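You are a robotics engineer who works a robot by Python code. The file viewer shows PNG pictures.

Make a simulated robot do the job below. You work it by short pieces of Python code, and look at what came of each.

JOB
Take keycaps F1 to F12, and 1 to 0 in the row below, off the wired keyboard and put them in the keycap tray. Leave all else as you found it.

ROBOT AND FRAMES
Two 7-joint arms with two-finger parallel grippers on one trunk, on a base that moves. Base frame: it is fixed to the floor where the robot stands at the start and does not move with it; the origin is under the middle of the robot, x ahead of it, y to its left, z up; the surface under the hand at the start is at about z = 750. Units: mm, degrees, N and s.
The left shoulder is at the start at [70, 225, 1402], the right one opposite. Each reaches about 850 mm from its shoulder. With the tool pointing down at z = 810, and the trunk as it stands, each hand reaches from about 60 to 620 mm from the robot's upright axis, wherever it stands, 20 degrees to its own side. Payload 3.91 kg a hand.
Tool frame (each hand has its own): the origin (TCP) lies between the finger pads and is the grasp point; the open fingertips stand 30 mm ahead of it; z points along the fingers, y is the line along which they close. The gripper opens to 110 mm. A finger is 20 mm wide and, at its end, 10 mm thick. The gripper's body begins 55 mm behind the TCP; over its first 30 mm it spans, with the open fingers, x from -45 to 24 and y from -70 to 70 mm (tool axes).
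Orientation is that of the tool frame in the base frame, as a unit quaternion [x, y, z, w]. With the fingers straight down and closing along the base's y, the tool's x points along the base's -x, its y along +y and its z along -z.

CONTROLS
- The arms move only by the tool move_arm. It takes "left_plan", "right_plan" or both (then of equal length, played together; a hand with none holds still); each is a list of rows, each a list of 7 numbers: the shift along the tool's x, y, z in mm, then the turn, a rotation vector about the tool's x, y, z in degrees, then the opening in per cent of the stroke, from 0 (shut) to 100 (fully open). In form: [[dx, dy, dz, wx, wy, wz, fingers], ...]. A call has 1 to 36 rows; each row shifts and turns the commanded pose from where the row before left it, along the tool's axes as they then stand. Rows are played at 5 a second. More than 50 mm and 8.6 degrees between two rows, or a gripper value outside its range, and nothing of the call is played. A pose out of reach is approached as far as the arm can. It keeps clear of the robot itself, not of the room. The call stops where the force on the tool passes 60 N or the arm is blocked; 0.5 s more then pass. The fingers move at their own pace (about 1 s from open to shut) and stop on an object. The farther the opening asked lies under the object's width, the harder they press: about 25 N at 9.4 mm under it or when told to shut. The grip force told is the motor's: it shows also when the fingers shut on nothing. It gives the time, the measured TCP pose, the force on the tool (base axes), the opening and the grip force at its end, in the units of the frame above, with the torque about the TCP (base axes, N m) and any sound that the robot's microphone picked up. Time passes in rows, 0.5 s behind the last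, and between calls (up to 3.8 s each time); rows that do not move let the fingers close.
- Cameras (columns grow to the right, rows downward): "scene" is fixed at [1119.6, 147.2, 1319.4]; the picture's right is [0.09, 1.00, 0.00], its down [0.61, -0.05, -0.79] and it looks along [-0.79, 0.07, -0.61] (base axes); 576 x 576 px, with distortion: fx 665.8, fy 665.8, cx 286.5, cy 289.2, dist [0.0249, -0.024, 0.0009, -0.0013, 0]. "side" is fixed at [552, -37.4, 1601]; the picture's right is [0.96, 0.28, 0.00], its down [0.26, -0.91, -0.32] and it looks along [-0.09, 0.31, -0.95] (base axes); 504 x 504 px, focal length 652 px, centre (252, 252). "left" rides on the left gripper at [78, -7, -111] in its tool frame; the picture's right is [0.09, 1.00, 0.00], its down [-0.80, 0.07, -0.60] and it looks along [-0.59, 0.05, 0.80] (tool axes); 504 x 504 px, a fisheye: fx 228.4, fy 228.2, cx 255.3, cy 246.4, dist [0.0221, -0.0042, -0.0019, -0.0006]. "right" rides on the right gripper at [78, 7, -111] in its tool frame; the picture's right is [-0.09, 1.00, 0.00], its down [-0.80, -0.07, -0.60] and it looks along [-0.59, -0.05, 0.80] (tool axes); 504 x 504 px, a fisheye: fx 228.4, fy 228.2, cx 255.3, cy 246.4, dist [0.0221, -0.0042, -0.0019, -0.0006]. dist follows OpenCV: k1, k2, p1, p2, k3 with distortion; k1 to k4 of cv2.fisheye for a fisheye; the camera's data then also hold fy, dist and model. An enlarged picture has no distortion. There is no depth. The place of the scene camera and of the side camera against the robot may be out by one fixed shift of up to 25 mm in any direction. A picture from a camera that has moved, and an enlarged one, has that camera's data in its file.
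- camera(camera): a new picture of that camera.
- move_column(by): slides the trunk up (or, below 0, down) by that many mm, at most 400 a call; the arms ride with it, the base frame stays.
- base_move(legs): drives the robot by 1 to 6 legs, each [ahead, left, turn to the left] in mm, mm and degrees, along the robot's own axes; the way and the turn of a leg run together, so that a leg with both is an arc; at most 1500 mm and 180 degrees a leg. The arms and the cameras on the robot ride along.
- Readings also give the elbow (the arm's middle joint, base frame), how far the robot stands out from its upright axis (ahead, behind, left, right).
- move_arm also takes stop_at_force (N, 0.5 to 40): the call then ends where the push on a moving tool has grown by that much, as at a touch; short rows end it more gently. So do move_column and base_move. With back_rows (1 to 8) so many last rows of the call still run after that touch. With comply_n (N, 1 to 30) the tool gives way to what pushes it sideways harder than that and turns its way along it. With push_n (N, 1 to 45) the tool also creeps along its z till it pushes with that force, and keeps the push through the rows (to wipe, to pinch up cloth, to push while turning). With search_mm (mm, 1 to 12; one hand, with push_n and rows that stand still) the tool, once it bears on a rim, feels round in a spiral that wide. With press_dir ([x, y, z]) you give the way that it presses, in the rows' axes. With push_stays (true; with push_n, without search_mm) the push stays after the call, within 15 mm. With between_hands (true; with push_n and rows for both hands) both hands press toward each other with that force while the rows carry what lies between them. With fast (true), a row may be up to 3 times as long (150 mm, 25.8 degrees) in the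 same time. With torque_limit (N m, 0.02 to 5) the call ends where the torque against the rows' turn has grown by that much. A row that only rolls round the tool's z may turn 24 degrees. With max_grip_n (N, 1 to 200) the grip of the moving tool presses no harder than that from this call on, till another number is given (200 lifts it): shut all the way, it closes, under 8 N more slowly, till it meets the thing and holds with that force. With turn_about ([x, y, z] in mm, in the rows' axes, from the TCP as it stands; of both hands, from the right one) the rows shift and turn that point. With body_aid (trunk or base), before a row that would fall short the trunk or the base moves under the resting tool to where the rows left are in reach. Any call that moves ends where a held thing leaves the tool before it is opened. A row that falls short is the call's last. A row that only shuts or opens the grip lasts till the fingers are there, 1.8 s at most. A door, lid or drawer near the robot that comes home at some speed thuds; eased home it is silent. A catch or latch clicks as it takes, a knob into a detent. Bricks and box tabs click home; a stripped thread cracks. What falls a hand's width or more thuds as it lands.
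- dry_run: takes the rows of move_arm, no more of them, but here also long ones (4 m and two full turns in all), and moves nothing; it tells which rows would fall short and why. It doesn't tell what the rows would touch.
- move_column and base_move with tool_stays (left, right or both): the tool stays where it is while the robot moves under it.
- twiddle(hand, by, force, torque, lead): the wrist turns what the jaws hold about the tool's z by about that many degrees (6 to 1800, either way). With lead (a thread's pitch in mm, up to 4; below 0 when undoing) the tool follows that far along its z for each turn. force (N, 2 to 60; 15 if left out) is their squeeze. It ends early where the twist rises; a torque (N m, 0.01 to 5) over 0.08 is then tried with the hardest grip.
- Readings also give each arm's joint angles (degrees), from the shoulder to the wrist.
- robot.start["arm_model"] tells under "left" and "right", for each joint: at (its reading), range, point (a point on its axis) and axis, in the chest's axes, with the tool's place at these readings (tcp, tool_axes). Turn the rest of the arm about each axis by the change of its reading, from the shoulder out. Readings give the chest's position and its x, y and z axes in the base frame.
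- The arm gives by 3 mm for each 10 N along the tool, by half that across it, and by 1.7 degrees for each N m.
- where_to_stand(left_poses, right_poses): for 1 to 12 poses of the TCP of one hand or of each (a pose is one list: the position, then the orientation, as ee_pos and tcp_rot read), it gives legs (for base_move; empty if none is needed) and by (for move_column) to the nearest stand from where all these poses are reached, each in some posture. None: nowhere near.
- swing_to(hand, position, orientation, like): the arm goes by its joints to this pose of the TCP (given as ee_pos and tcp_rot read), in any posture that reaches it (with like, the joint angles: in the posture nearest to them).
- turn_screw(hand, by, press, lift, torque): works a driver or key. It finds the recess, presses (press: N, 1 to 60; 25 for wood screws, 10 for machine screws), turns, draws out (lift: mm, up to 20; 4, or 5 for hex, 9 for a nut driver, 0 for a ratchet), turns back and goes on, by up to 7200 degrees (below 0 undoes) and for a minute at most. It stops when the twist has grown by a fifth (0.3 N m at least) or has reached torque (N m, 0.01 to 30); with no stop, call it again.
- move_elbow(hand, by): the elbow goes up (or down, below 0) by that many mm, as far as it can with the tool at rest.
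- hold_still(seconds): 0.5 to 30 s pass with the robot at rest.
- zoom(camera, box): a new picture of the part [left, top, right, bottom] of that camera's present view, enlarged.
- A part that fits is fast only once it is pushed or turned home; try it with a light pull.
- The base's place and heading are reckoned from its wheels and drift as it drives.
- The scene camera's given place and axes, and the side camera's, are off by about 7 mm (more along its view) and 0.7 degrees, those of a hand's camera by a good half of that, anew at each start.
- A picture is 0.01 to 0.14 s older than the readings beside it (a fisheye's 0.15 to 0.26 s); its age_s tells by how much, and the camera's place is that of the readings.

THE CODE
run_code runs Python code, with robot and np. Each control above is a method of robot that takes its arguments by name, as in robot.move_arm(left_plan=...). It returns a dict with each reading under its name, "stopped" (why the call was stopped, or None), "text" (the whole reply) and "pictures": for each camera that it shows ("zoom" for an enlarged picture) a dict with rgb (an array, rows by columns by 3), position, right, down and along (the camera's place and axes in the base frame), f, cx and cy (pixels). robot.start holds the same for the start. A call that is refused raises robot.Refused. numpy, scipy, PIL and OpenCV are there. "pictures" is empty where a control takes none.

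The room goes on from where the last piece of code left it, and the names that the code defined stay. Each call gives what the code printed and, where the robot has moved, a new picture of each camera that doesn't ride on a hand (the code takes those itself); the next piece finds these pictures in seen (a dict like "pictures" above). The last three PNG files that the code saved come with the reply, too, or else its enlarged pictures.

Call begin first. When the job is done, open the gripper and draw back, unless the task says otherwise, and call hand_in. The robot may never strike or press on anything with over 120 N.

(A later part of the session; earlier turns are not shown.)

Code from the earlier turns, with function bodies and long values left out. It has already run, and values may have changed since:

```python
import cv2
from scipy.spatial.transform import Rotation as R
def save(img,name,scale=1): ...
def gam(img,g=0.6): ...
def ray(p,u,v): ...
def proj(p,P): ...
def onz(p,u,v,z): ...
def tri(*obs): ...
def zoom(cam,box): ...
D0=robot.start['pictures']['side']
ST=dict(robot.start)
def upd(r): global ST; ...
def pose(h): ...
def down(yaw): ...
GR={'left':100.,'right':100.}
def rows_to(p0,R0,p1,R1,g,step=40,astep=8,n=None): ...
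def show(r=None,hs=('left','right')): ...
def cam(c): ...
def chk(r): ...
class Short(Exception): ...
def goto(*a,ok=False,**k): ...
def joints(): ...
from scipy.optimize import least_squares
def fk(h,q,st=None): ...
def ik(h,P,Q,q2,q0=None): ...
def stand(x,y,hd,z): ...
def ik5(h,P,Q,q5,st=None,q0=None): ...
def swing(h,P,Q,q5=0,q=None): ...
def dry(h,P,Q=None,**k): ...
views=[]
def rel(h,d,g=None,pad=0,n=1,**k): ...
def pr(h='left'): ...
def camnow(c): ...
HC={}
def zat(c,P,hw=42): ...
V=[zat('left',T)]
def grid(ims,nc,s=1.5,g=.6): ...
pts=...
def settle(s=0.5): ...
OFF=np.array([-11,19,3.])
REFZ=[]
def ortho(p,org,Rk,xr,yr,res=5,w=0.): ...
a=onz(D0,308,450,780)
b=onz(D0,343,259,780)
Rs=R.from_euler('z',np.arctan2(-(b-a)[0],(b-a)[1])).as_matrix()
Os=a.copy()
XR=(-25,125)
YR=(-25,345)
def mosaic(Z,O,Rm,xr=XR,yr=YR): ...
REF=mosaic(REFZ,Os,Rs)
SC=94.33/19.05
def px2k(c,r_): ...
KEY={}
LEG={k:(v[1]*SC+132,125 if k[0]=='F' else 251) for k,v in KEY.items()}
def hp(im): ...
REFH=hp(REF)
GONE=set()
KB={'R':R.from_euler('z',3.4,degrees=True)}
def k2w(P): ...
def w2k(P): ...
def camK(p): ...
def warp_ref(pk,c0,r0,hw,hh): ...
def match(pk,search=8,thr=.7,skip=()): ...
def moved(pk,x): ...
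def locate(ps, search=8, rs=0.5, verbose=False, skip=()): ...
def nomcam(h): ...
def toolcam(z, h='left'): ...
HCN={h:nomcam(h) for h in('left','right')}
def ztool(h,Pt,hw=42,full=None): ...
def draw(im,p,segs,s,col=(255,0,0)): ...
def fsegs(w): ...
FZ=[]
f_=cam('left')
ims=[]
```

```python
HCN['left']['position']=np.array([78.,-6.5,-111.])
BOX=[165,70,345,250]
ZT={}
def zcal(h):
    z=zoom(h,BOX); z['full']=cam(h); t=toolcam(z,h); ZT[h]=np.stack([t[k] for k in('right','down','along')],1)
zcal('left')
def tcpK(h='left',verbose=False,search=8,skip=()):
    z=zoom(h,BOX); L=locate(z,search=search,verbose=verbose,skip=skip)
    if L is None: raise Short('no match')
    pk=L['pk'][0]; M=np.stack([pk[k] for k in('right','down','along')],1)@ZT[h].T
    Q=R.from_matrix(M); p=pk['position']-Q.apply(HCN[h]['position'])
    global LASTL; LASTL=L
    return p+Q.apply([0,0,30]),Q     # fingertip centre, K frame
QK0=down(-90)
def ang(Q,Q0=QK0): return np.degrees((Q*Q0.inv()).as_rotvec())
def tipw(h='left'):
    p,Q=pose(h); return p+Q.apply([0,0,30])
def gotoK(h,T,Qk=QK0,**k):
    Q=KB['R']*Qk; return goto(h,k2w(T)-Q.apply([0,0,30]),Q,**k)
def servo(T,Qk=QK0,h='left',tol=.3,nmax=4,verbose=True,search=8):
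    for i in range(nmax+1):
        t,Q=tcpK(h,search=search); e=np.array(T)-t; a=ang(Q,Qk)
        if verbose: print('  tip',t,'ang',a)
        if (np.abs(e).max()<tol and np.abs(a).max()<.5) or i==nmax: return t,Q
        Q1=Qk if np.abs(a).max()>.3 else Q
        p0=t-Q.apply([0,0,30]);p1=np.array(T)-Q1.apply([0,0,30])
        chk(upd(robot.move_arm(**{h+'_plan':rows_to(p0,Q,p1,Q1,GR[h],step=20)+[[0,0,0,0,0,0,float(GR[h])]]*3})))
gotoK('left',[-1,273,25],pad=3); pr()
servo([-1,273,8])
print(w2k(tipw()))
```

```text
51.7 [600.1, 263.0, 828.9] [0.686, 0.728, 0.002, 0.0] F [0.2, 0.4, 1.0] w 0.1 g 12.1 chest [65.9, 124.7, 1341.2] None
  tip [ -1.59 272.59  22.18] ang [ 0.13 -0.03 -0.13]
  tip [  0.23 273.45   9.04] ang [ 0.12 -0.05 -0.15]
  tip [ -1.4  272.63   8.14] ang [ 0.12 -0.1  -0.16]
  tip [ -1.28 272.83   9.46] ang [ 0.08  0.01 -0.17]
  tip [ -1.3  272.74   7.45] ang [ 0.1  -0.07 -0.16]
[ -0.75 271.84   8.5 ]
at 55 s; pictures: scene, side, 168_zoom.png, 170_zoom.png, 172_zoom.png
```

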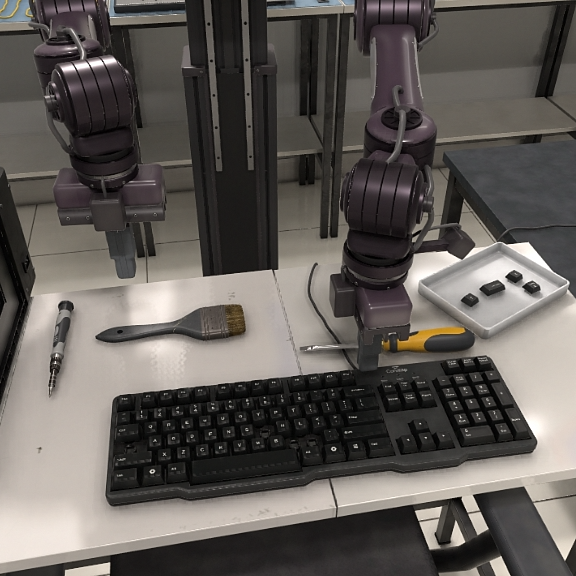

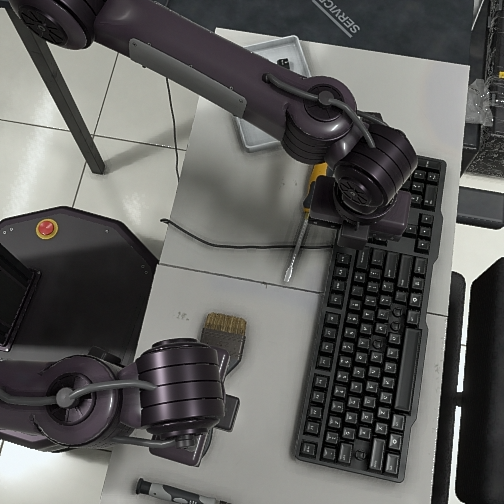

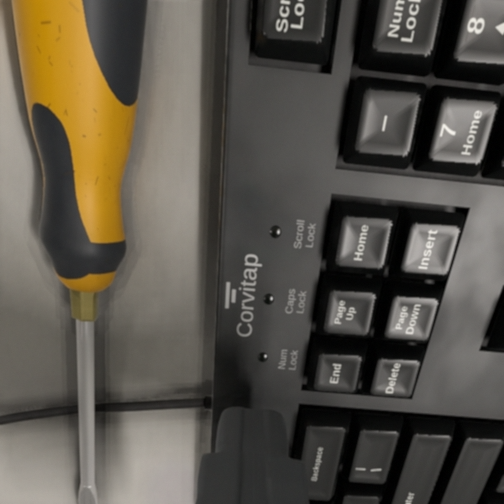

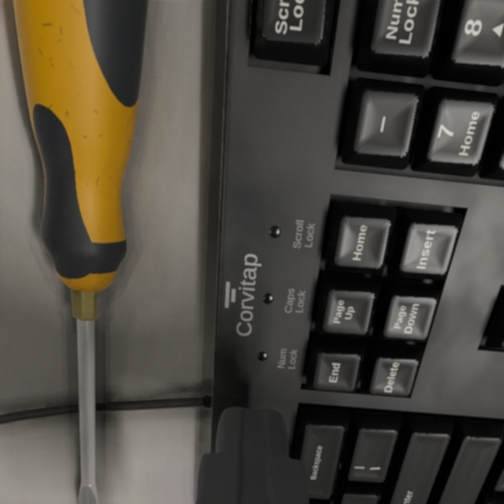

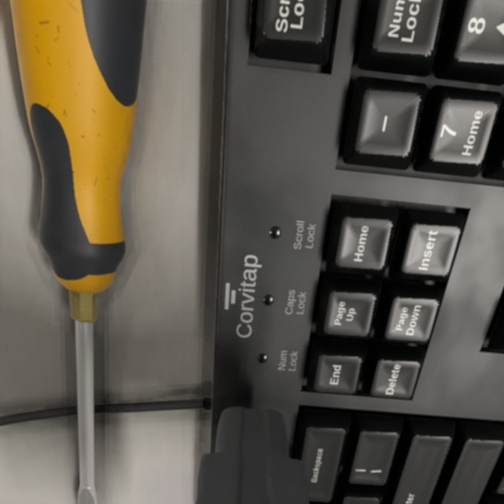

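```python
def tk(lbl=''):
    t,Q=tcpK(); print(lbl,'tip',t,'ang',ang(Q),'| read',w2k(tipw()),'n',len(LASTL['e']),'F',ST['left_ft_force'],'t',ST['time']); return t
rel('left',[0,0,5],pad=3);rel('left',[10,-80,0],n=2,pad=3);tk('start')
tk('again')
settle();tk('hold');settle();tk('hold')
for i in range(4): rel('left',[0,0,0],pad=3);tk('zero')
for i in range(5): rel('left',[0,0,-.5],pad=3);tk('-0.5')
for i in range(3): rel('left',[0,0,.5],pad=3);tk('+0.5')
for i in range(3): rel('left',[.5,0,0],pad=3);tk('x+0.5')
save(np.zeros((8,8,3)),'a.png')
```

```text
start tip [  5.05 191.88  13.19] ang [ 0.09  0.03 -0.1 ] | read [  5.49 192.84  13.1 ] n 19 F [-0.3, 0.4, 0.6] t 57.2
again tip [  5.05 191.88  13.18] ang [ 0.09  0.03 -0.1 ] | read [  5.49 192.84  13.1 ] n 19 F [-0.3, 0.4, 0.6] t 57.2
hold tip [  4.94 191.56  12.86] ang [-0.04  0.09 -0.15] | read [  5.47 192.54  13.  ] n 19 F [0.3, 0.1, 0.2] t 57.7
hold tip [  4.84 191.67  12.81] ang [-0.05  0.08 -0.14] | read [  5.47 192.54  12.9 ] n 19 F [-0.1, -0.4, 0.6] t 58.2
zero tip [  4.89 191.8   12.87] ang [-0.04  0.08 -0.14] | read [  5.58 192.64  12.9 ] n 19 F [0.7, 0.6, -0.3] t 59.1
zero tip [  4.88 191.77  12.88] ang [-0.05  0.08 -0.14] | read [  5.57 192.54  12.9 ] n 19 F [-0.1, 0.9, 0.3] t 60.0
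zero tip [  4.88 191.77  12.87] ang [-0.05  0.08 -0.14] | read [  5.57 192.54  12.9 ] n 19 F [1.1, 0.1, 0.2] t 60.9
zero tip [  4.89 191.78  12.88] ang [-0.05  0.08 -0.14] | read [  5.57 192.54  12.9 ] n 19 F [-0.6, -0.2, 0.6] t 61.8
-0.5 tip [  5.   192.5   11.91] ang [-0.04  0.11 -0.14] | read [  5.53 193.54  12.3 ] n 19 F [0.0, 0.4, 0.5] t 63.4
-0.5 tip [  4.16 193.    12.4 ] ang [-0.05  0.11 -0.14] | read [  5.73 193.53  12.5 ] n 19 F [0.0, 0.5, -0.1] t 64.3
-0.5 tip [  4.3  192.72  11.58] ang [-0.05  0.08 -0.14] | read [  3.98 192.73  10.9 ] n 19 F [-0.2, 0.0, 0.4] t 65.2
-0.5 tip [  4.23 192.77  11.48] ang [-0.04  0.09 -0.14] | read [  3.89 192.84  10.8 ] n 19 F [-0.1, 0.5, -0.5] t 66.1
-0.5 tip [  4.37 192.6   10.59] ang [-0.03  0.08 -0.14] | read [  4.01 193.13  11.3 ] n 18 F [-0.8, 0.0, 0.4] t 67.0
+0.5 tip [  4.29 192.52  10.58] ang [-0.05  0.09 -0.14] | read [  3.9  193.04  11.2 ] n 18 F [-0.6, 0.0, 0.1] t 67.9
+0.5 tip [  4.64 192.73  11.46] ang [-0.03  0.08 -0.13] | read [  5.02 193.37  10.6 ] n 19 F [-0.5, -0.1, -0.1] t 68.8
+0.5 tip [  3.68 193.54  11.6 ] ang [-0.07  0.12 -0.14] | read [  4.33 193.51  12.8 ] n 18 F [0.5, 0.1, -0.4] t 69.7
x+0.5 tip [  4.04 193.53  11.79] ang [-0.05  0.1  -0.13] | read [  4.52 193.4   13.1 ] n 18 F [-0.2, -0.4, 0.2] t 70.6
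x+0.5 tip [  4.   193.33  11.82] ang [-0.06  0.11 -0.15] | read [  4.52 193.3   13.1 ] n 18 F [0.6, 0.0, 0.3] t 71.5
x+0.5 tip [  5.17 192.95  12.  ] ang [-0.04  0.08 -0.14] | read [  4.94 193.68  13.7 ] n 19 F [-0.1, 0.1, -0.4] t 72.4
at 72 s; pictures: scene, side, a.png
```

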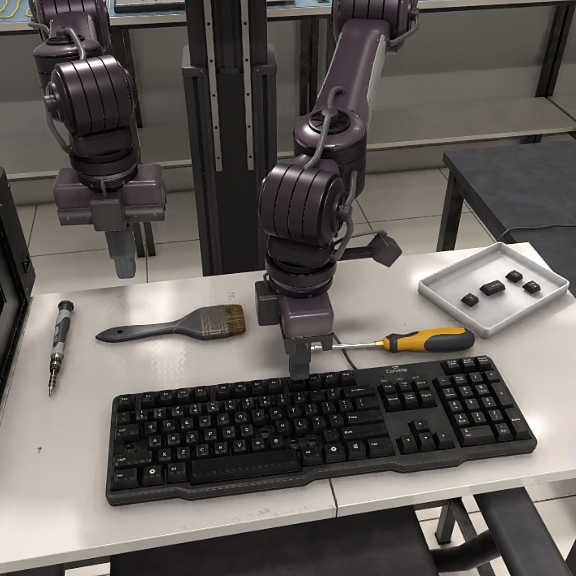

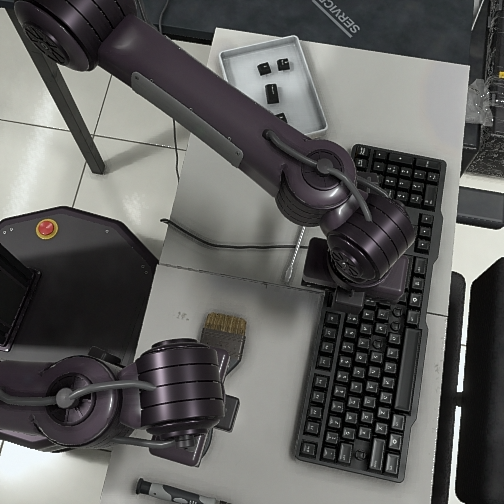

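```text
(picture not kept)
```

```python
def relK(d,h='left',**k): return rel(h,KB['R'].apply(d),**k)
def force(h='left',s=1.0):
    r=settle(s); return KB['R'].inv().apply(np.array(r[h+'_ft_force']))
relK([-6,80,0],n=2,pad=3); servo([-1,273,0],tol=.7)
f0=force(); print('f0',f0)
for i in range(12):
    relK([0,0,-1.0 if i>3 else -1.3],pad=3); f=force(s=.6); t,Q=tcpK(); print(i,t,f-f0)
    if f[2]-f0[2]>4: break
print(ST['text'])
relK([0,0,15],pad=2)
save(np.zeros((8,8,3)),'a.png')
```

```text
tip [  0.08 275.49  13.44] ang [-0.2   0.11 -0.18]
  tip [ -0.93 272.16   0.26] ang [-0.15  0.2  -0.17]
  tip [ -0.44 272.21  -0.46] ang [-0.16  0.2  -0.17]
  tip [ -1.79 272.58  -0.27] ang [-0.18  0.12 -0.17]
  tip [ -0.39 272.62  -0.03] ang [-0.14  0.11 -0.16]
f0 [-0.12 -0.29 -0.6 ]
0 [ -0.62 272.66  -1.6 ] [0.22 0.29 0.  ]
1 [ -0.78 272.78  -3.23] [-0.23 -0.49  0.6 ]
2 [ -0.74 272.92  -4.1 ] [ 0.44  0.68 -0.6 ]
3 [ -0.82 273.02  -5.6 ] [0.64 0.66 0.2 ]
4 [ -0.77 273.15  -6.42] [-0.66  0.64  0.1 ]
5 [ -0.69 273.25  -7.49] [0.51 0.17 0.8 ]
6 [ -0.64 273.37  -8.37] [-0.41 -0.08  0.1 ]
7 [ -0.75 272.47 -10.28] [-0.22 -0.39  0.7 ]
8 [ -0.84 272.46 -10.81] [ 0.04 -1.    0.8 ]
9 [ -0.85 272.47 -10.81] [-0.77  0.45  3.2 ]
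10 [ -0.85 272.46 -10.82] [-1.39  0.28  5.2 ]
time: 94.6
left_ee_pos: [600.6, 264.4, 796.5]
left_tcp_rot: [0.686, 0.728, 0.001, 0.0]
left_ft_force: [-1.5, -0.1, 4.6]
left_mean force: [-0.89, 0.18, 4.71]
left_moment: [0.01, 0.03, 0.04]
left_gripper_width: 0.1
left_grasp_force: 12.0
left_joint angles: [20.7, -1.2, -10.0, 59.7, -13.9, -79.9, -62.9]
left_elbow: [255.3, 338.6, 1066.6]
right_ee_pos: [486.4, -8.5, 877.6]
right_tcp_rot: [-0.001, 1.0, 0.002, -0.001]
right_ft_force: [0.0, -0.8, -0.1]
right_mean force: [-0.07, -0.14, -0.01]
right_moment: [0.01, -0.04, 0.04]
right_gripper_width: 0.0
right_grasp_force: 17.4
right_joint angles: [-2.8, -1.5, -10.4, 100.0, -14.1, -97.7, 23.9]
right_elbow: [136.2, -89.0, 1040.8]
trunk travel left (down, up): [-837.0, 103.0]
robot x, y, heading: [59.1, 122.3, -0.3]
stands out: [597.0, 265.0, 281.0, 282.0]
chest position: [64.2, 125.1, 1342.2]
chest axes: [[1.0, -0.0049, -0.0028], [0.0049, 1.0, 0.0001], [0.0028, -0.0001, 1.0]]
at 95 s; pictures: scene, side, a.png
```

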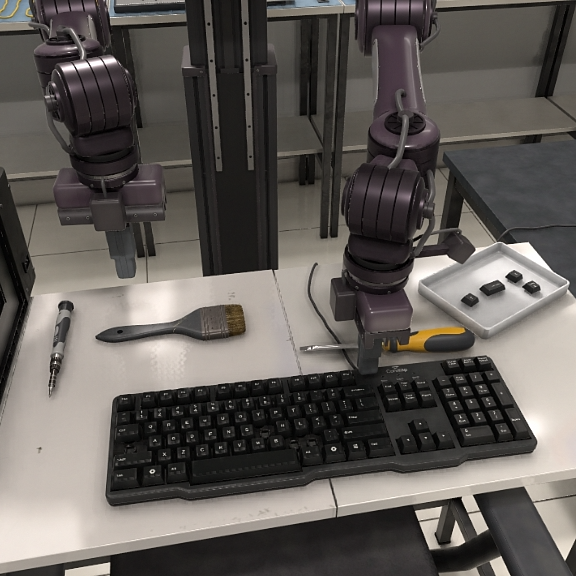

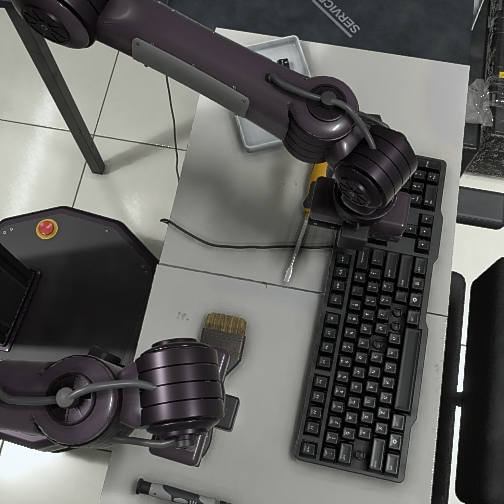

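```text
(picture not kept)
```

```python
VK=[locate(v)['pk'][0] for v in V]
for k,o in pts.items():
    X,e=tri(*[(v,a[0]/2-.25,a[1]/2-.25) for v,a in zip(VK,o) if a]); print(k,X,np.round(e,2))
print(KEY['F12'])
def force(h='left',s=1.0):
    r=settle(s); return KB['R'].inv().apply(np.array(r[h+'_mean force']))
relK([0,0,3],pad=2)
servo(KEY['F12']+[0,3,4],tol=.8)
f0=force(); print('f0',f0)
for i in range(14):
    relK([0,0,-1.0],pad=3); f=force(s=1); t,Q=tcpK(skip=('F12',)); print(i,t,f-f0)
    if f[2]-f0[2]>1.5: break
a=zat('scene',k2w(KEY['F12'])+OFF,30); b=ztool('left',[10,0,30],42)
relK([0,0,15],pad=2)
save(grid([a,b],2,1.5,.6),'a.png')
```

```text
F12 top b+ [ -7.38 255.38  -0.09] [0.05 0.09 0.09 0.11]
F12 top f+ [  6.38 256.15  -0.26] [0.05 0.03 0.08 0.02]
F12 top f- [  6.97 243.77   0.08] [0.07 0.12 0.16 0.22]
F12 top b- [ -6.85 243.08   0.35] [0.03 0.3  0.21 0.21]
F12 base b+ [ -8.85 258.3   -7.68] [0.21 0.07 0.12 0.06]
F12 base f+ [  9.17 258.91  -7.52] [0.08 0.02 0.03 0.05]
F12 base f- [  9.51 240.99  -6.44] [0.03 0.03]
F12 base b- [ -8.29 240.55  -6.53] [0.03 0.03]
open b+ [ -9.85 259.83  -8.64] [0.11 0.11]
open f+ [ 10.82 259.73  -8.84] [0.07 0.07]
open b- [ -9.84 182.25  -8.44] [0.07 0.06 0.05]
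open f- [ 10.79 182.26  -8.33] [0.21 0.12 0.2 ]
= b+ [ 18.11 234.82   0.26] [0.14 0.12 0.1  0.22]
= f+ [ 32.07 234.84  -0.48] [0.06 0.07 0.16 0.15]
= f- [ 32.21 222.51   0.08] [0.46 0.14 0.45 0.15]
= b- [ 18.28 222.32   0.37] [0.05 0.21 0.11 0.15]
= base b+ [ 16.78 237.45  -8.26] [0.16 0.09 0.15 0.18]
= base f+ [ 34.65 237.73  -7.22] [0.18 0.17 0.17]
] b+ [ 37.3  225.29   0.09] [0.04 0.21 0.22 0.05]
] f+ [ 50.68 225.48   0.  ] [0.22 0.13 0.11]
] f- [ 50.79 213.01   0.24] [0.1  0.11 0.11]
] b- [ 37.32 212.83   0.46] [0.12 0.21 0.19 0.1 ]
] base b+ [ 35.9  228.33  -6.6 ] [0.39 0.45 0.54]
=leg [ 21.33 228.61  -0.19] [0.02 0.06 0.02 0.07]
~leg [ 20.85 209.49  -0.28] [0.02 0.05 0.04 0.04]
0leg [ 27.46 190.46  -0.27] [0.03 0.03]
F9leg [ -0.84 192.33  -0.17] [0.13 0.1  0.08 0.05]
F12leg [ -0.73 249.48  -0.27] [0.03 0.02 0.03 0.05]
seam [-16.08 204.69 -22.64] [0.84 0.28 1.15 1.45]
[  0.   249.51   0.  ]
  tip [ -1.18 273.26   4.49] ang [-0.13  0.13 -0.15]
  tip [ -0.02 251.69   4.34] ang [-0.11  0.15 -0.14]
  tip [  0.14 252.67   4.56] ang [-0.09  0.13 -0.16]
f0 [ 0.14 -0.17  0.03]
0 [  0.09 252.65   2.98] [ 0.09  0.55 -0.03]
1 [  0.12 252.66   2.1 ] [ 0.19 -0.06 -0.19]
2 [  0.14 252.69   1.15] [ 0.03 -0.05  0.09]
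3 [  0.15 252.72   0.32] [-0.18  0.22 -0.02]
4 [  0.02 251.71  -0.58] [-0.22  0.22 -0.1 ]
5 [  0.19 252.71  -1.52] [-0.09  0.3  -0.04]
6 [ -0.03 252.32  -2.09] [-0.31  0.07 -0.3 ]
7 [ -0.04 252.32  -2.9 ] [0.1  0.11 0.23]
8 [  0.01 252.25  -4.23] [-0.09  0.09  0.59]
  !! heard: click, click
9 [  0.04 252.24  -4.95] [0.02 0.14 0.34]
  !! heard: click
10 [ -0.99 252.27  -5.61] [-0.17 -0.04  0.52]
11 [ -0.45 252.14  -5.63] [-2.77  0.76  3.84]
at 123 s; pictures: scene, side, a.png
```

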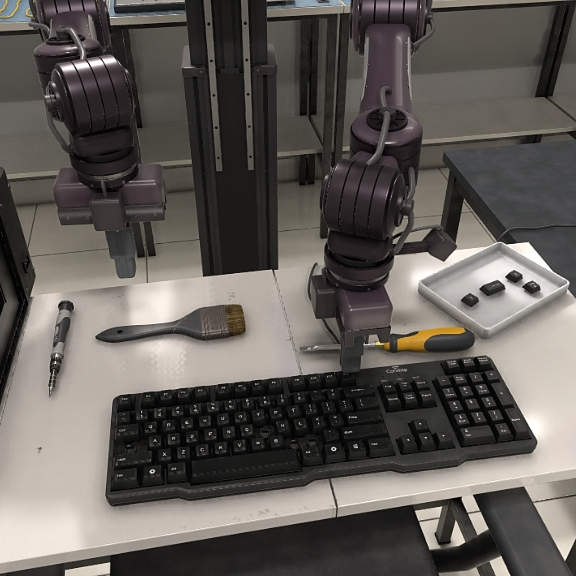

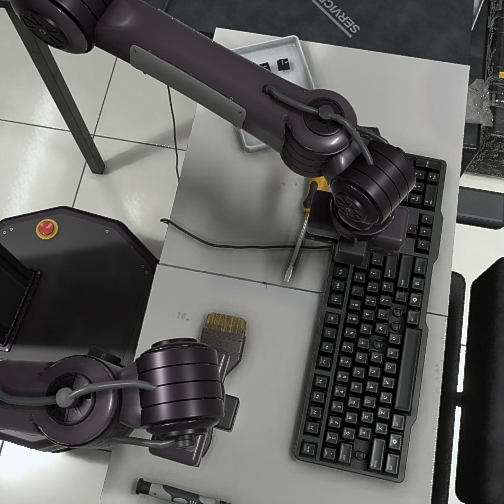

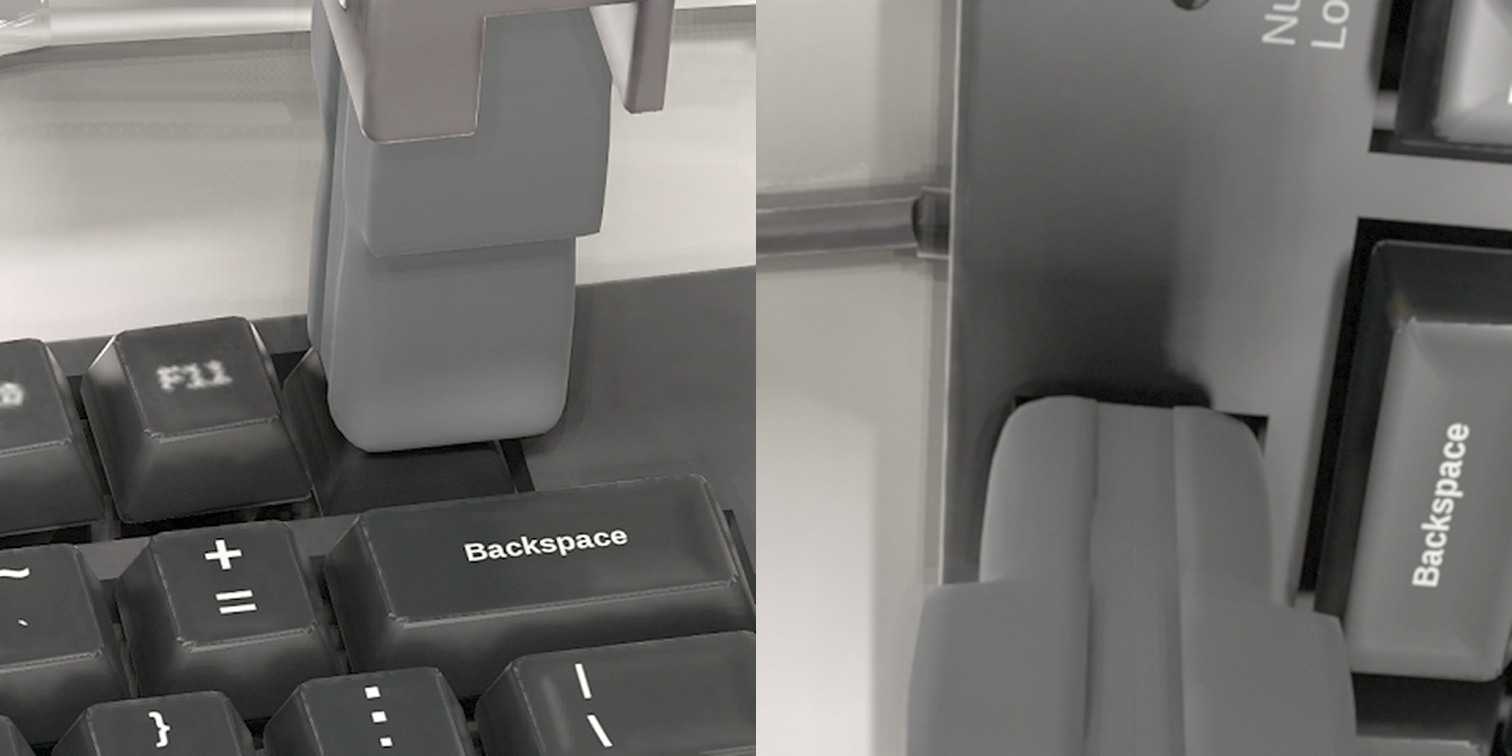

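```python
HCN['left']['position']=np.array([77.3,-6.5,-108.7])
def QT(th): return R.from_euler('y',-th,degrees=True)*QK0
def gpose(key,d,th):
    w=15.5
    for _ in range(4):
        db=d+w*np.sin(np.radians(th)); xf=6.7+.34*d; xb=-7.0-.21*db; w=np.hypot(xf-xb,db-d)
    return KEY[key]+[(xf+xb)/2,0,-(d+db)/2],w
def pct(w): return w/1.12
def overlay(p,t,Q,w,s=1.5,g=.6):
    im=cv2.resize(gam(p['rgb'],g),None,fx=s,fy=s,interpolation=cv2.INTER_CUBIC)
    segs=[]
    for sg in(-1,1):
        c=[[x,sg*(w/2+y),0] for x,y in((-10,0),(10,0),(10,10),(-10,10))]
        segs+=[(t+Q.apply(c[i]),t+Q.apply(c[(i+1)%4])) for i in range(4)]
    draw(im,p,segs,s);return im
G,w=gpose('F12',2.5,10);print(G,w)
rel('left',[0,0,0],g=pct(18.5),pad=5,max_grip_n=200)
servo(G+[0,0,10],QT(10),tol=.5); pr()
t,Q=servo(G,QT(10),tol=.45); pr(); print(force())
print({k:round(v,2) for k,v in LASTL['e'].items()})
a=zat('scene',k2w(KEY['F12'])+OFF,40); b=ztool('left',[10,0,30],42)
pa=dict(a);pa['position']=a['position']-OFF
La=locate(pa,verbose=True,rs=1)
save(np.hstack([cv2.resize(overlay(La['pk'][0],t,Q,ST['left_gripper_width']),(756,756)),grid([b],1)]),'a.png')
```

```text
[ -0.28 249.51  -3.88] 15.896162642592138
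  tip [ -0.69 253.23  10.21] ang [-0.06 10.19 -0.14]
  tip [ -0.04 249.83   6.6 ] ang [ 0.15 -0.02  0.46]
126.2 [598.9, 240.7, 811.5] [0.68, 0.728, 0.067, 0.059] F [-0.6, 1.1, -0.1] w 18.2 g 0.0 chest [65.4, 124.7, 1341.7] None
  tip [ -0.04 249.83   6.6 ] ang [ 0.14 -0.02  0.46]
  tip [ -0.96 249.17  -3.81] ang [0.1  0.05 0.02]
  tip [ -0.58 249.13  -4.4 ] ang [0.08 0.14 0.03]
  tip [ -0.69 249.13  -3.95] ang [0.04 0.14 0.09]
128.9 [598.8, 239.9, 799.7] [0.684, 0.725, 0.065, 0.059] F [-2.1, -1.9, 0.5] w 17.7 g 0.1 chest [64.6, 124.5, 1341.8] None
[-1.62 -1.31  0.47]
{'F11': np.float64(0.06), 'F12': np.float64(0.02), 'Bk': np.float64(0.15), 'End': np.float64(0.03), 'PgUp': np.float64(0.04), 'Home': np.float64(0.05), 'Del': np.float64(0.1), 'Ins': np.float64(0.07), '\\': np.float64(0.02), 'Enter': np.float64(0.02), 'ShR': np.float64(0.02), ';': np.float64(0.02)}
n 9 med 0.02 x [ 4.27 -2.88  8.86  0.05 -0.32  0.27] out []
at 130 s; pictures: scene, side, a.png
```

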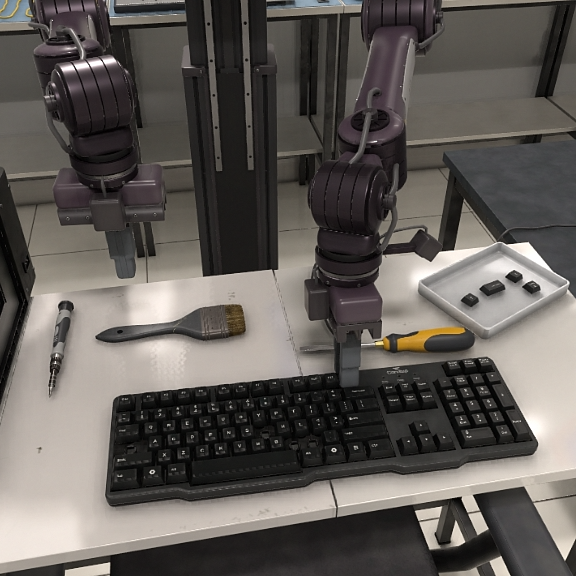

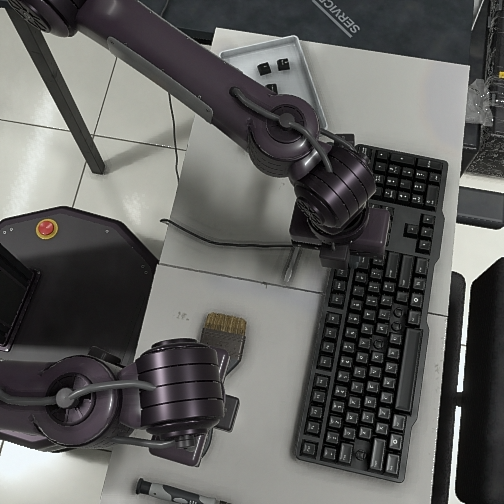

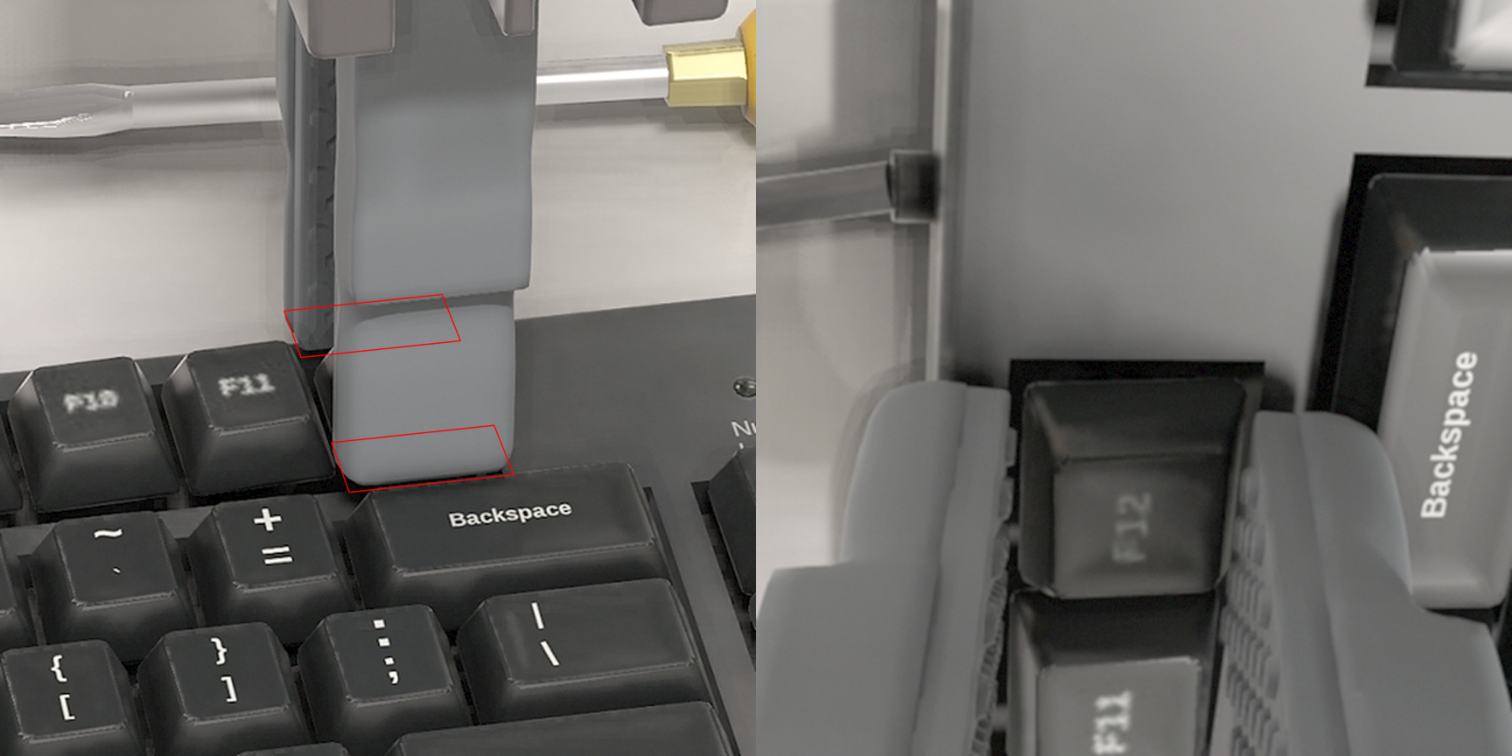

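```python
def fixloc(P=(30,130,0),hw=42):
    a=zat('scene',k2w(P)+OFF,hw); a['position']=a['position']-OFF; L=locate(a,rs=1)
    return a,L
def kbshift(refs=[(20,30,0),(60,130,0),(30,320,0)]):
    # displacement of legends seen by the fixed scene camera against its stored calibration
    out=[]
    for P in refs:
        a=zat('scene',k2w(P)+OFF,42); a['position']=a['position']-OFF
        pk=moved(camK0(a),SCX); m=match(pk,8)
        if m: out.append(np.median([onz(pk,*uv,-.3)-Pm for n,Pm,uv,s in m],0)[:2].round(2).tolist())
        else: out.append(None)
    return out
KB0=dict(KB)
def camK0(p):
    d=dict(p); d['position']=KB0['R'].inv().apply(p['position']-KB0['o'])
    for k in ('right','down','along'): d[k]=KB0['R'].inv().apply(p[k])
    return d
zs=[]
for P in [(20,30,0),(60,130,0),(30,320,0)]:
    a=zat('scene',k2w(P)+OFF,42); a['position']=a['position']-OFF; zs.append(a)
SCX=locate(zs,verbose=True,rs=1)['x']; print(kbshift())
rel('left',[0,0,0],g=0,pad=6); pr(); print(force(),tcpK(skip=('F12',))[0])
b0=ztool('left',[10,0,30],42)
for i in range(6):
    r_=relK([0,0,0.8],pad=2); f=force(s=.6); t,Q=tcpK(skip=('F12',)); ks=kbshift(); print(i,t,f,ST['left_gripper_width'],ST['left_grasp_force'],ks)
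    if max(abs(k[0]) for k in ks)>1.5: break
b1=ztool('left',[10,0,30],42)
save(grid([b0,b1],2),'a.png')
```

```text
n 37 med 0.03 x [ 2.38 -2.35 10.76 -0.06 -0.5   0.22] out []
[[-0.03, 0.01], [0.02, 0.04], [-0.06, 0.06]]
  !! heard: click, click
131.9 [600.7, 242.2, 799.3] [0.684, 0.725, 0.061, 0.063] F [0.9, -0.4, 1.4] w 0.2 g 19.9 chest [64.9, 124.7, 1341.8] None
Traceback (most recent call last):
  File "code31", line 23, in <module>
    rel('left',[0,0,0],g=0,pad=6); pr(); print(force(),tcpK(skip=('F12',))[0])
                                                       ~~~~^^^^^^^^^^^^^^^
  File "code26", line 10, in tcpK
    if L is None: raise Short('no match')
                  ^^^^^^^^^^^^^^^^^^^^^^^
Short: no match
at 133 s; pictures: scene, side, 327_zoom.png, 328_zoom.png, 331_zoom.png
```

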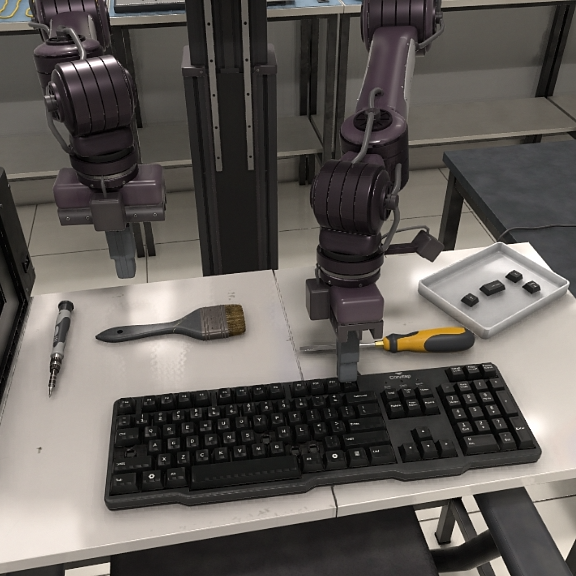

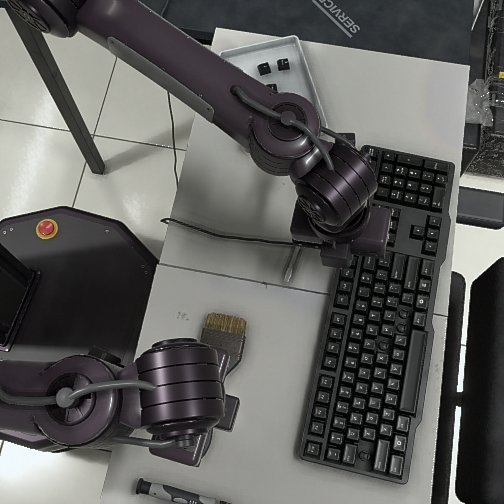

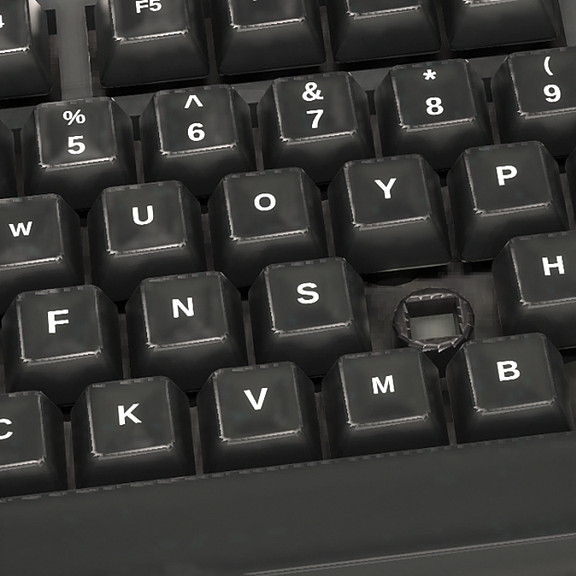

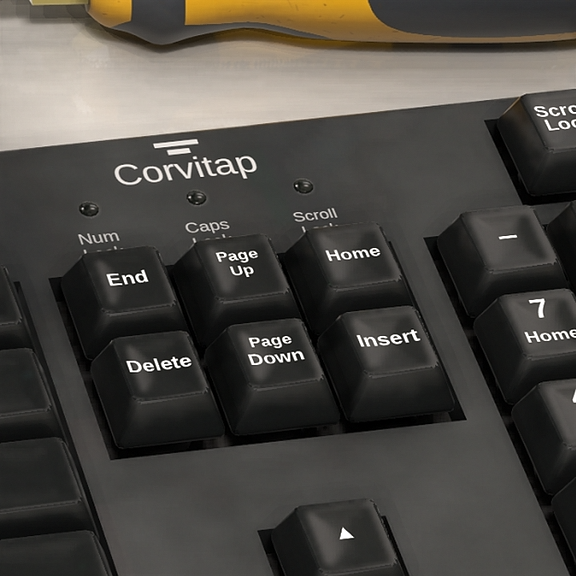

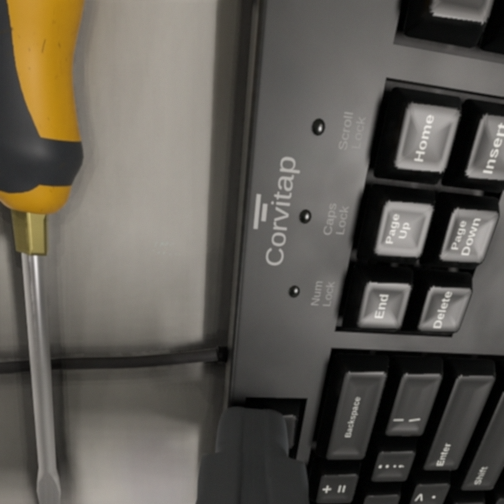

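```python
print(force())
a=zat('scene',k2w(KEY['F12'])+OFF,40); b=ztool('left',[10,0,30],42)
save(grid([a,b],2),'a.png')
z=zoom('left',BOX); L=locate(z,search=16,verbose=True)
t,Q=tcpK(search=16); print(t,ang(Q,QT(10)))
```

```text
[ 0.23 -0.12  1.53]
n 10 med 0.03 x [-9.66 -2.13  0.79  0.12  0.09  0.94] out []
[ -7.95 248.67  -3.61] [-0.42  0.16  0.83]
at 134 s; pictures: scene, side, a.png
```

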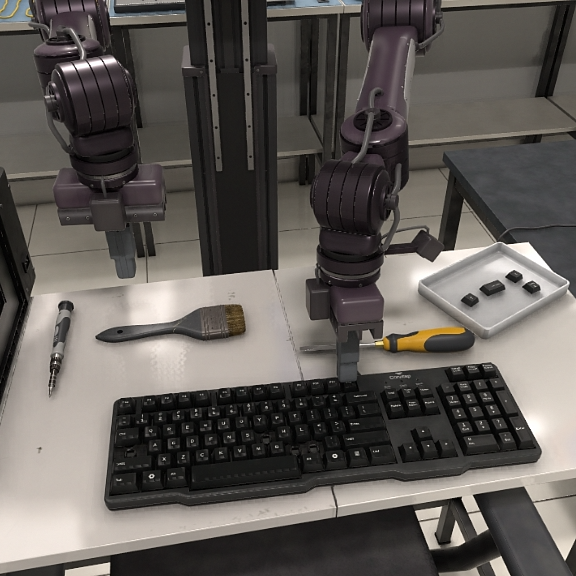

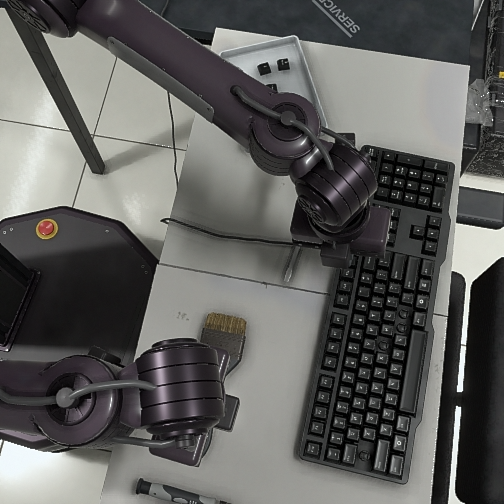

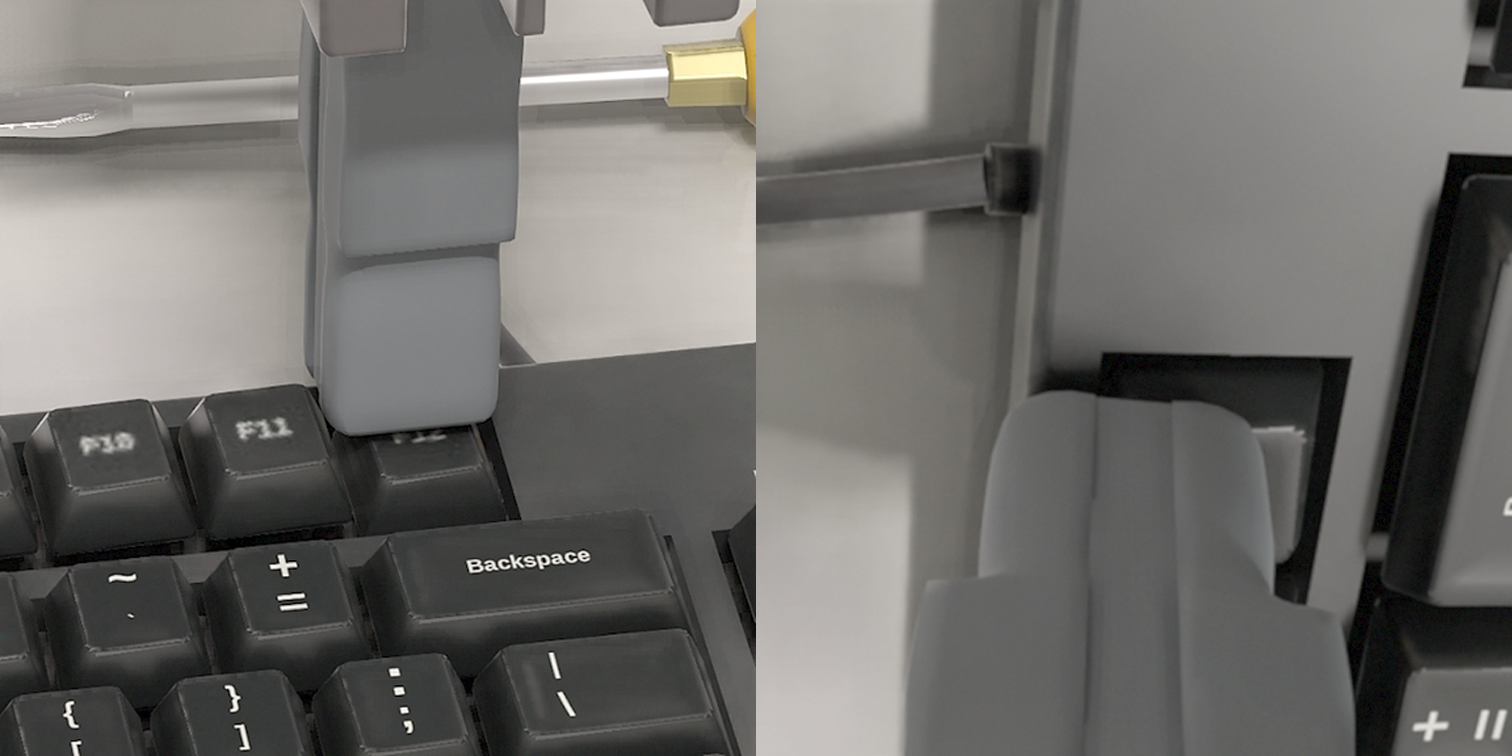

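```python
relK([0,0,15],pad=2)
DK=np.zeros(3)  # dx,dy,yaw of keyboard in K0
def setKB():
    KB['R']=KB0['R']*R.from_euler('z',DK[2],degrees=True); KB['o']=KB0['o']+KB0['R'].apply([DK[0],DK[1],0])
def scenecam(P,hw=42):
    Pw=k2w(P); a=zat('scene',Pw+OFF,hw); a['position']=a['position']-OFF
    p0=moved(camK0(a),SCX); d=dict(p0); Rz=R.from_euler('z',DK[2],degrees=True).inv()
    d['position']=Rz.apply(p0['position']-[DK[0],DK[1],0])
    for k in('right','down','along'): d[k]=Rz.apply(p0[k])
    return d   # in current K frame
def updKB(search=8,verbose=True,refs=[(50,30,0),(60,130,0),(45,290,0)]):
    global DK
    A=[];B=[]
    for P in refs:
        pk=scenecam(P)
        for n,Pm,uv,s in match(pk,search,thr=.75): A.append(Pm[:2]);B.append(onz(pk,*uv,-.3)[:2])
    A=np.array(A);B=np.array(B)
    def f(x): 
        a=np.radians(x[2]);M=np.array([[np.cos(a),-np.sin(a)],[np.sin(a),np.cos(a)]]);return (A@M.T+x[:2]-B).ravel()
    s=least_squares(f,np.r_[np.median(B-A,0),0],loss='cauchy',f_scale=.3);x=s.x
    DK=np.r_[DK[:2]+R.from_euler('z',DK[2],degrees=True).apply([x[0],x[1],0])[:2],DK[2]+x[2]];setKB()
    if verbose: print('kb: n',len(A),'res',np.median(np.abs(f(x))).round(2),'step',x,'total',DK)
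    return x
updKB(14);updKB(4)
for v in V: print(round(locate(dict(v,position=v['position']+KB0['R'].apply([8,0,0])))['e']['Bk'],2),end=' ')
a=scenecam(KEY['F12'],30);b=scenecam([120,230,0],70)
save(grid([a,b],2),'a.png')
```

```text
kb: n 42 res 0.02 step [ 4.7   0.72 -0.68] total [ 4.7   0.72 -0.68]
kb: n 42 res 0.02 step [-0.01 -0.    0.  ] total [ 4.68  0.72 -0.68]
0.04 0.01 0.04 0.1
at 135 s; pictures: scene, side, a.png
```

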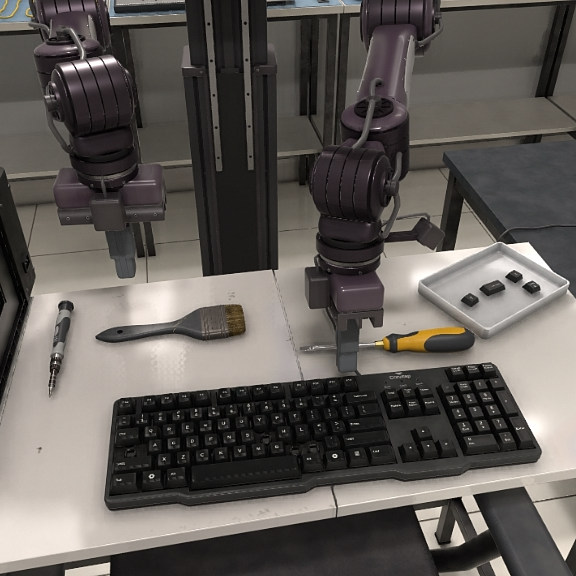

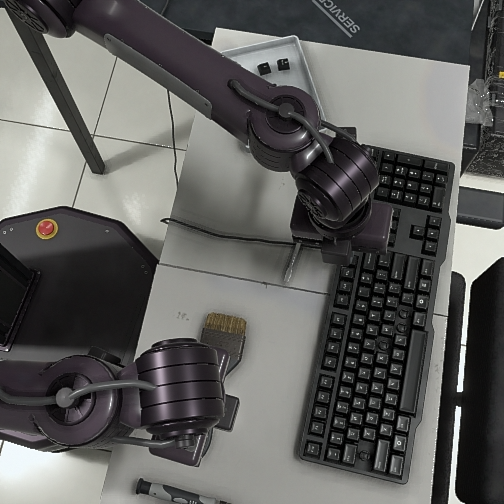

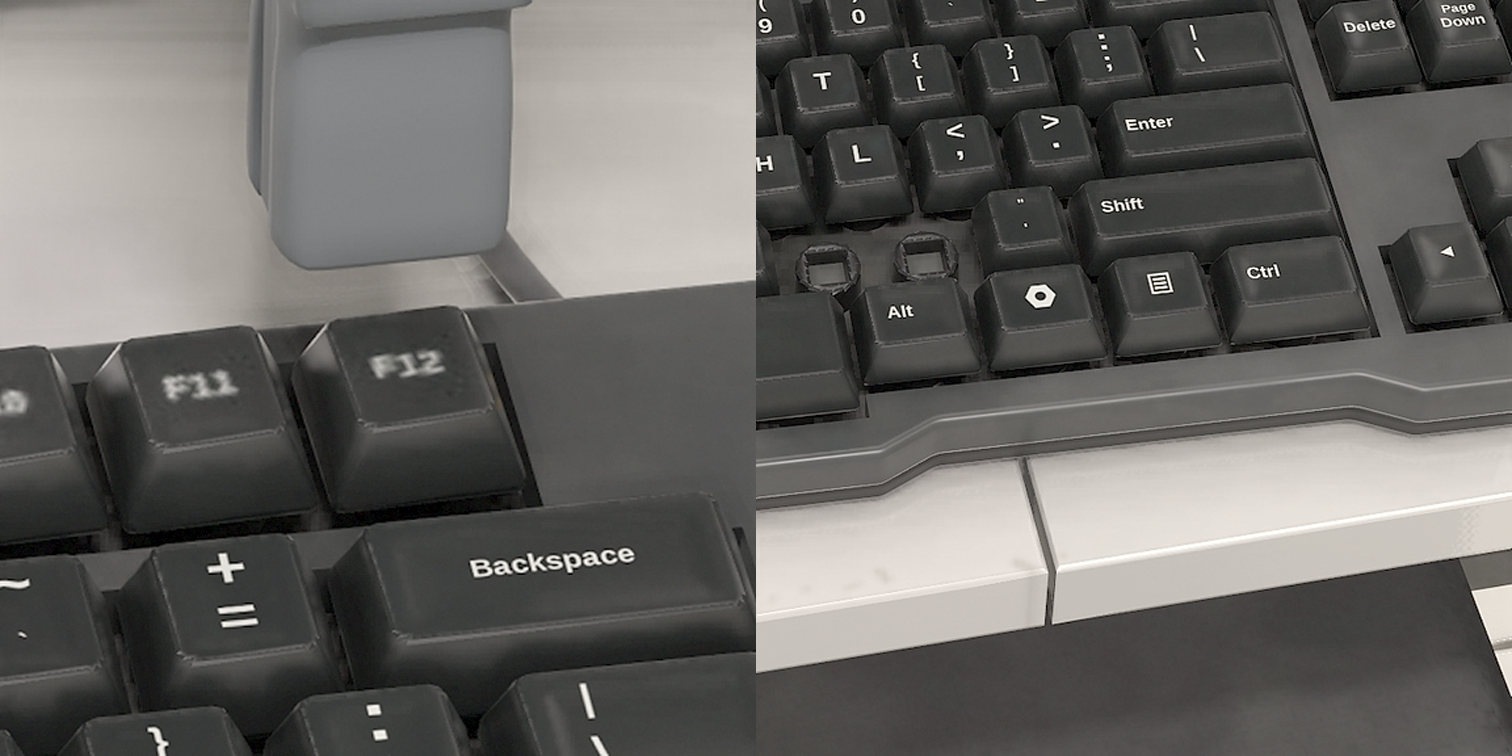

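```python
def keyz(name,hw=42):
    # height of a cap from its legend's shift in the hand camera, given the last locate
    z=zoom('left',BOX); L=locate(z,skip=(name,)); pk=L['pk'][0]
    m=[a for a in match(pk,5,thr=.6) if a[0]==name]
    if not m: return None
    n,P,uv,s=m[0]; o,d=ray(pk,*uv); q=o+d*(P[1]-o[1])/d[1]
    return (q-P).round(2)
TH=7
G,w=gpose('F12',2.8,TH);print(G,w)
rel('left',[0,0,0],g=pct(18.3),pad=5)
servo(G+[0,0,8],QT(TH),tol=.5); pr()
t,Q=servo(G+[-.2,0,0],QT(TH),tol=.4); pr(); print(force(),keyz('F12'),keyz('Bk'))
ims=[ztool('left',[10,0,30],30)]
for N in (2,4,7):
    rel('left',[0,0,0],g=pct(11),pad=8,max_grip_n=N); f=force(); print(N,'w',ST['left_gripper_width'],'g',ST['left_grasp_force'],f,tcpK(skip=('F12',))[0],keyz('F12'),keyz('Bk'))
    ims.append(ztool('left',[10,0,30],30))
    if ST['left_gripper_width']<12.5: break
save(grid(ims,2),'a.png')
```

```text
[ -0.17 249.51  -3.76] 15.760838477473207
  tip [ -8.37 247.65  11.65] ang [ 0.13 -2.78  0.85]
  tip [ -0.69 249.51   4.15] ang [-0.45 -0.3  -0.01]
  tip [  0.87 249.71   4.16] ang [0.2  0.15 0.01]
  tip [ -0.39 249.84   4.42] ang [0.15 0.16 0.  ]
139.4 [607.3, 242.3, 807.2] [0.689, 0.722, 0.046, 0.041] F [0.3, 0.3, 0.5] w 17.8 g 0.1 chest [65.2, 124.8, 1341.8] None
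  tip [ -0.39 249.83   4.42] ang [0.16 0.16 0.  ]
  !! heard: click
  tip [ -1.07 249.71  -4.08] ang [0.06 0.33 0.02]
  tip [ -0.67 249.7   -3.98] ang [ 0.   -0.01  0.04]
141.3 [608.6, 241.8, 799.8] [0.69, 0.721, 0.048, 0.044] F [-2.3, 0.1, 1.2] w 17.4 g 0.0 chest [64.6, 124.7, 1341.8] None
[-2.2   0.62  0.85] [-0.05  0.    0.01] [ 0.03  0.   -1.16]
  !! heard: click
2 w 10.9 g 0.8 [-0.9  -0.16  0.47] [ -2.12 248.89  -4.08] [-0.17  0.   -3.56] [ 0.05  0.   -0.18]
at 147 s; pictures: scene, side, a.png
```

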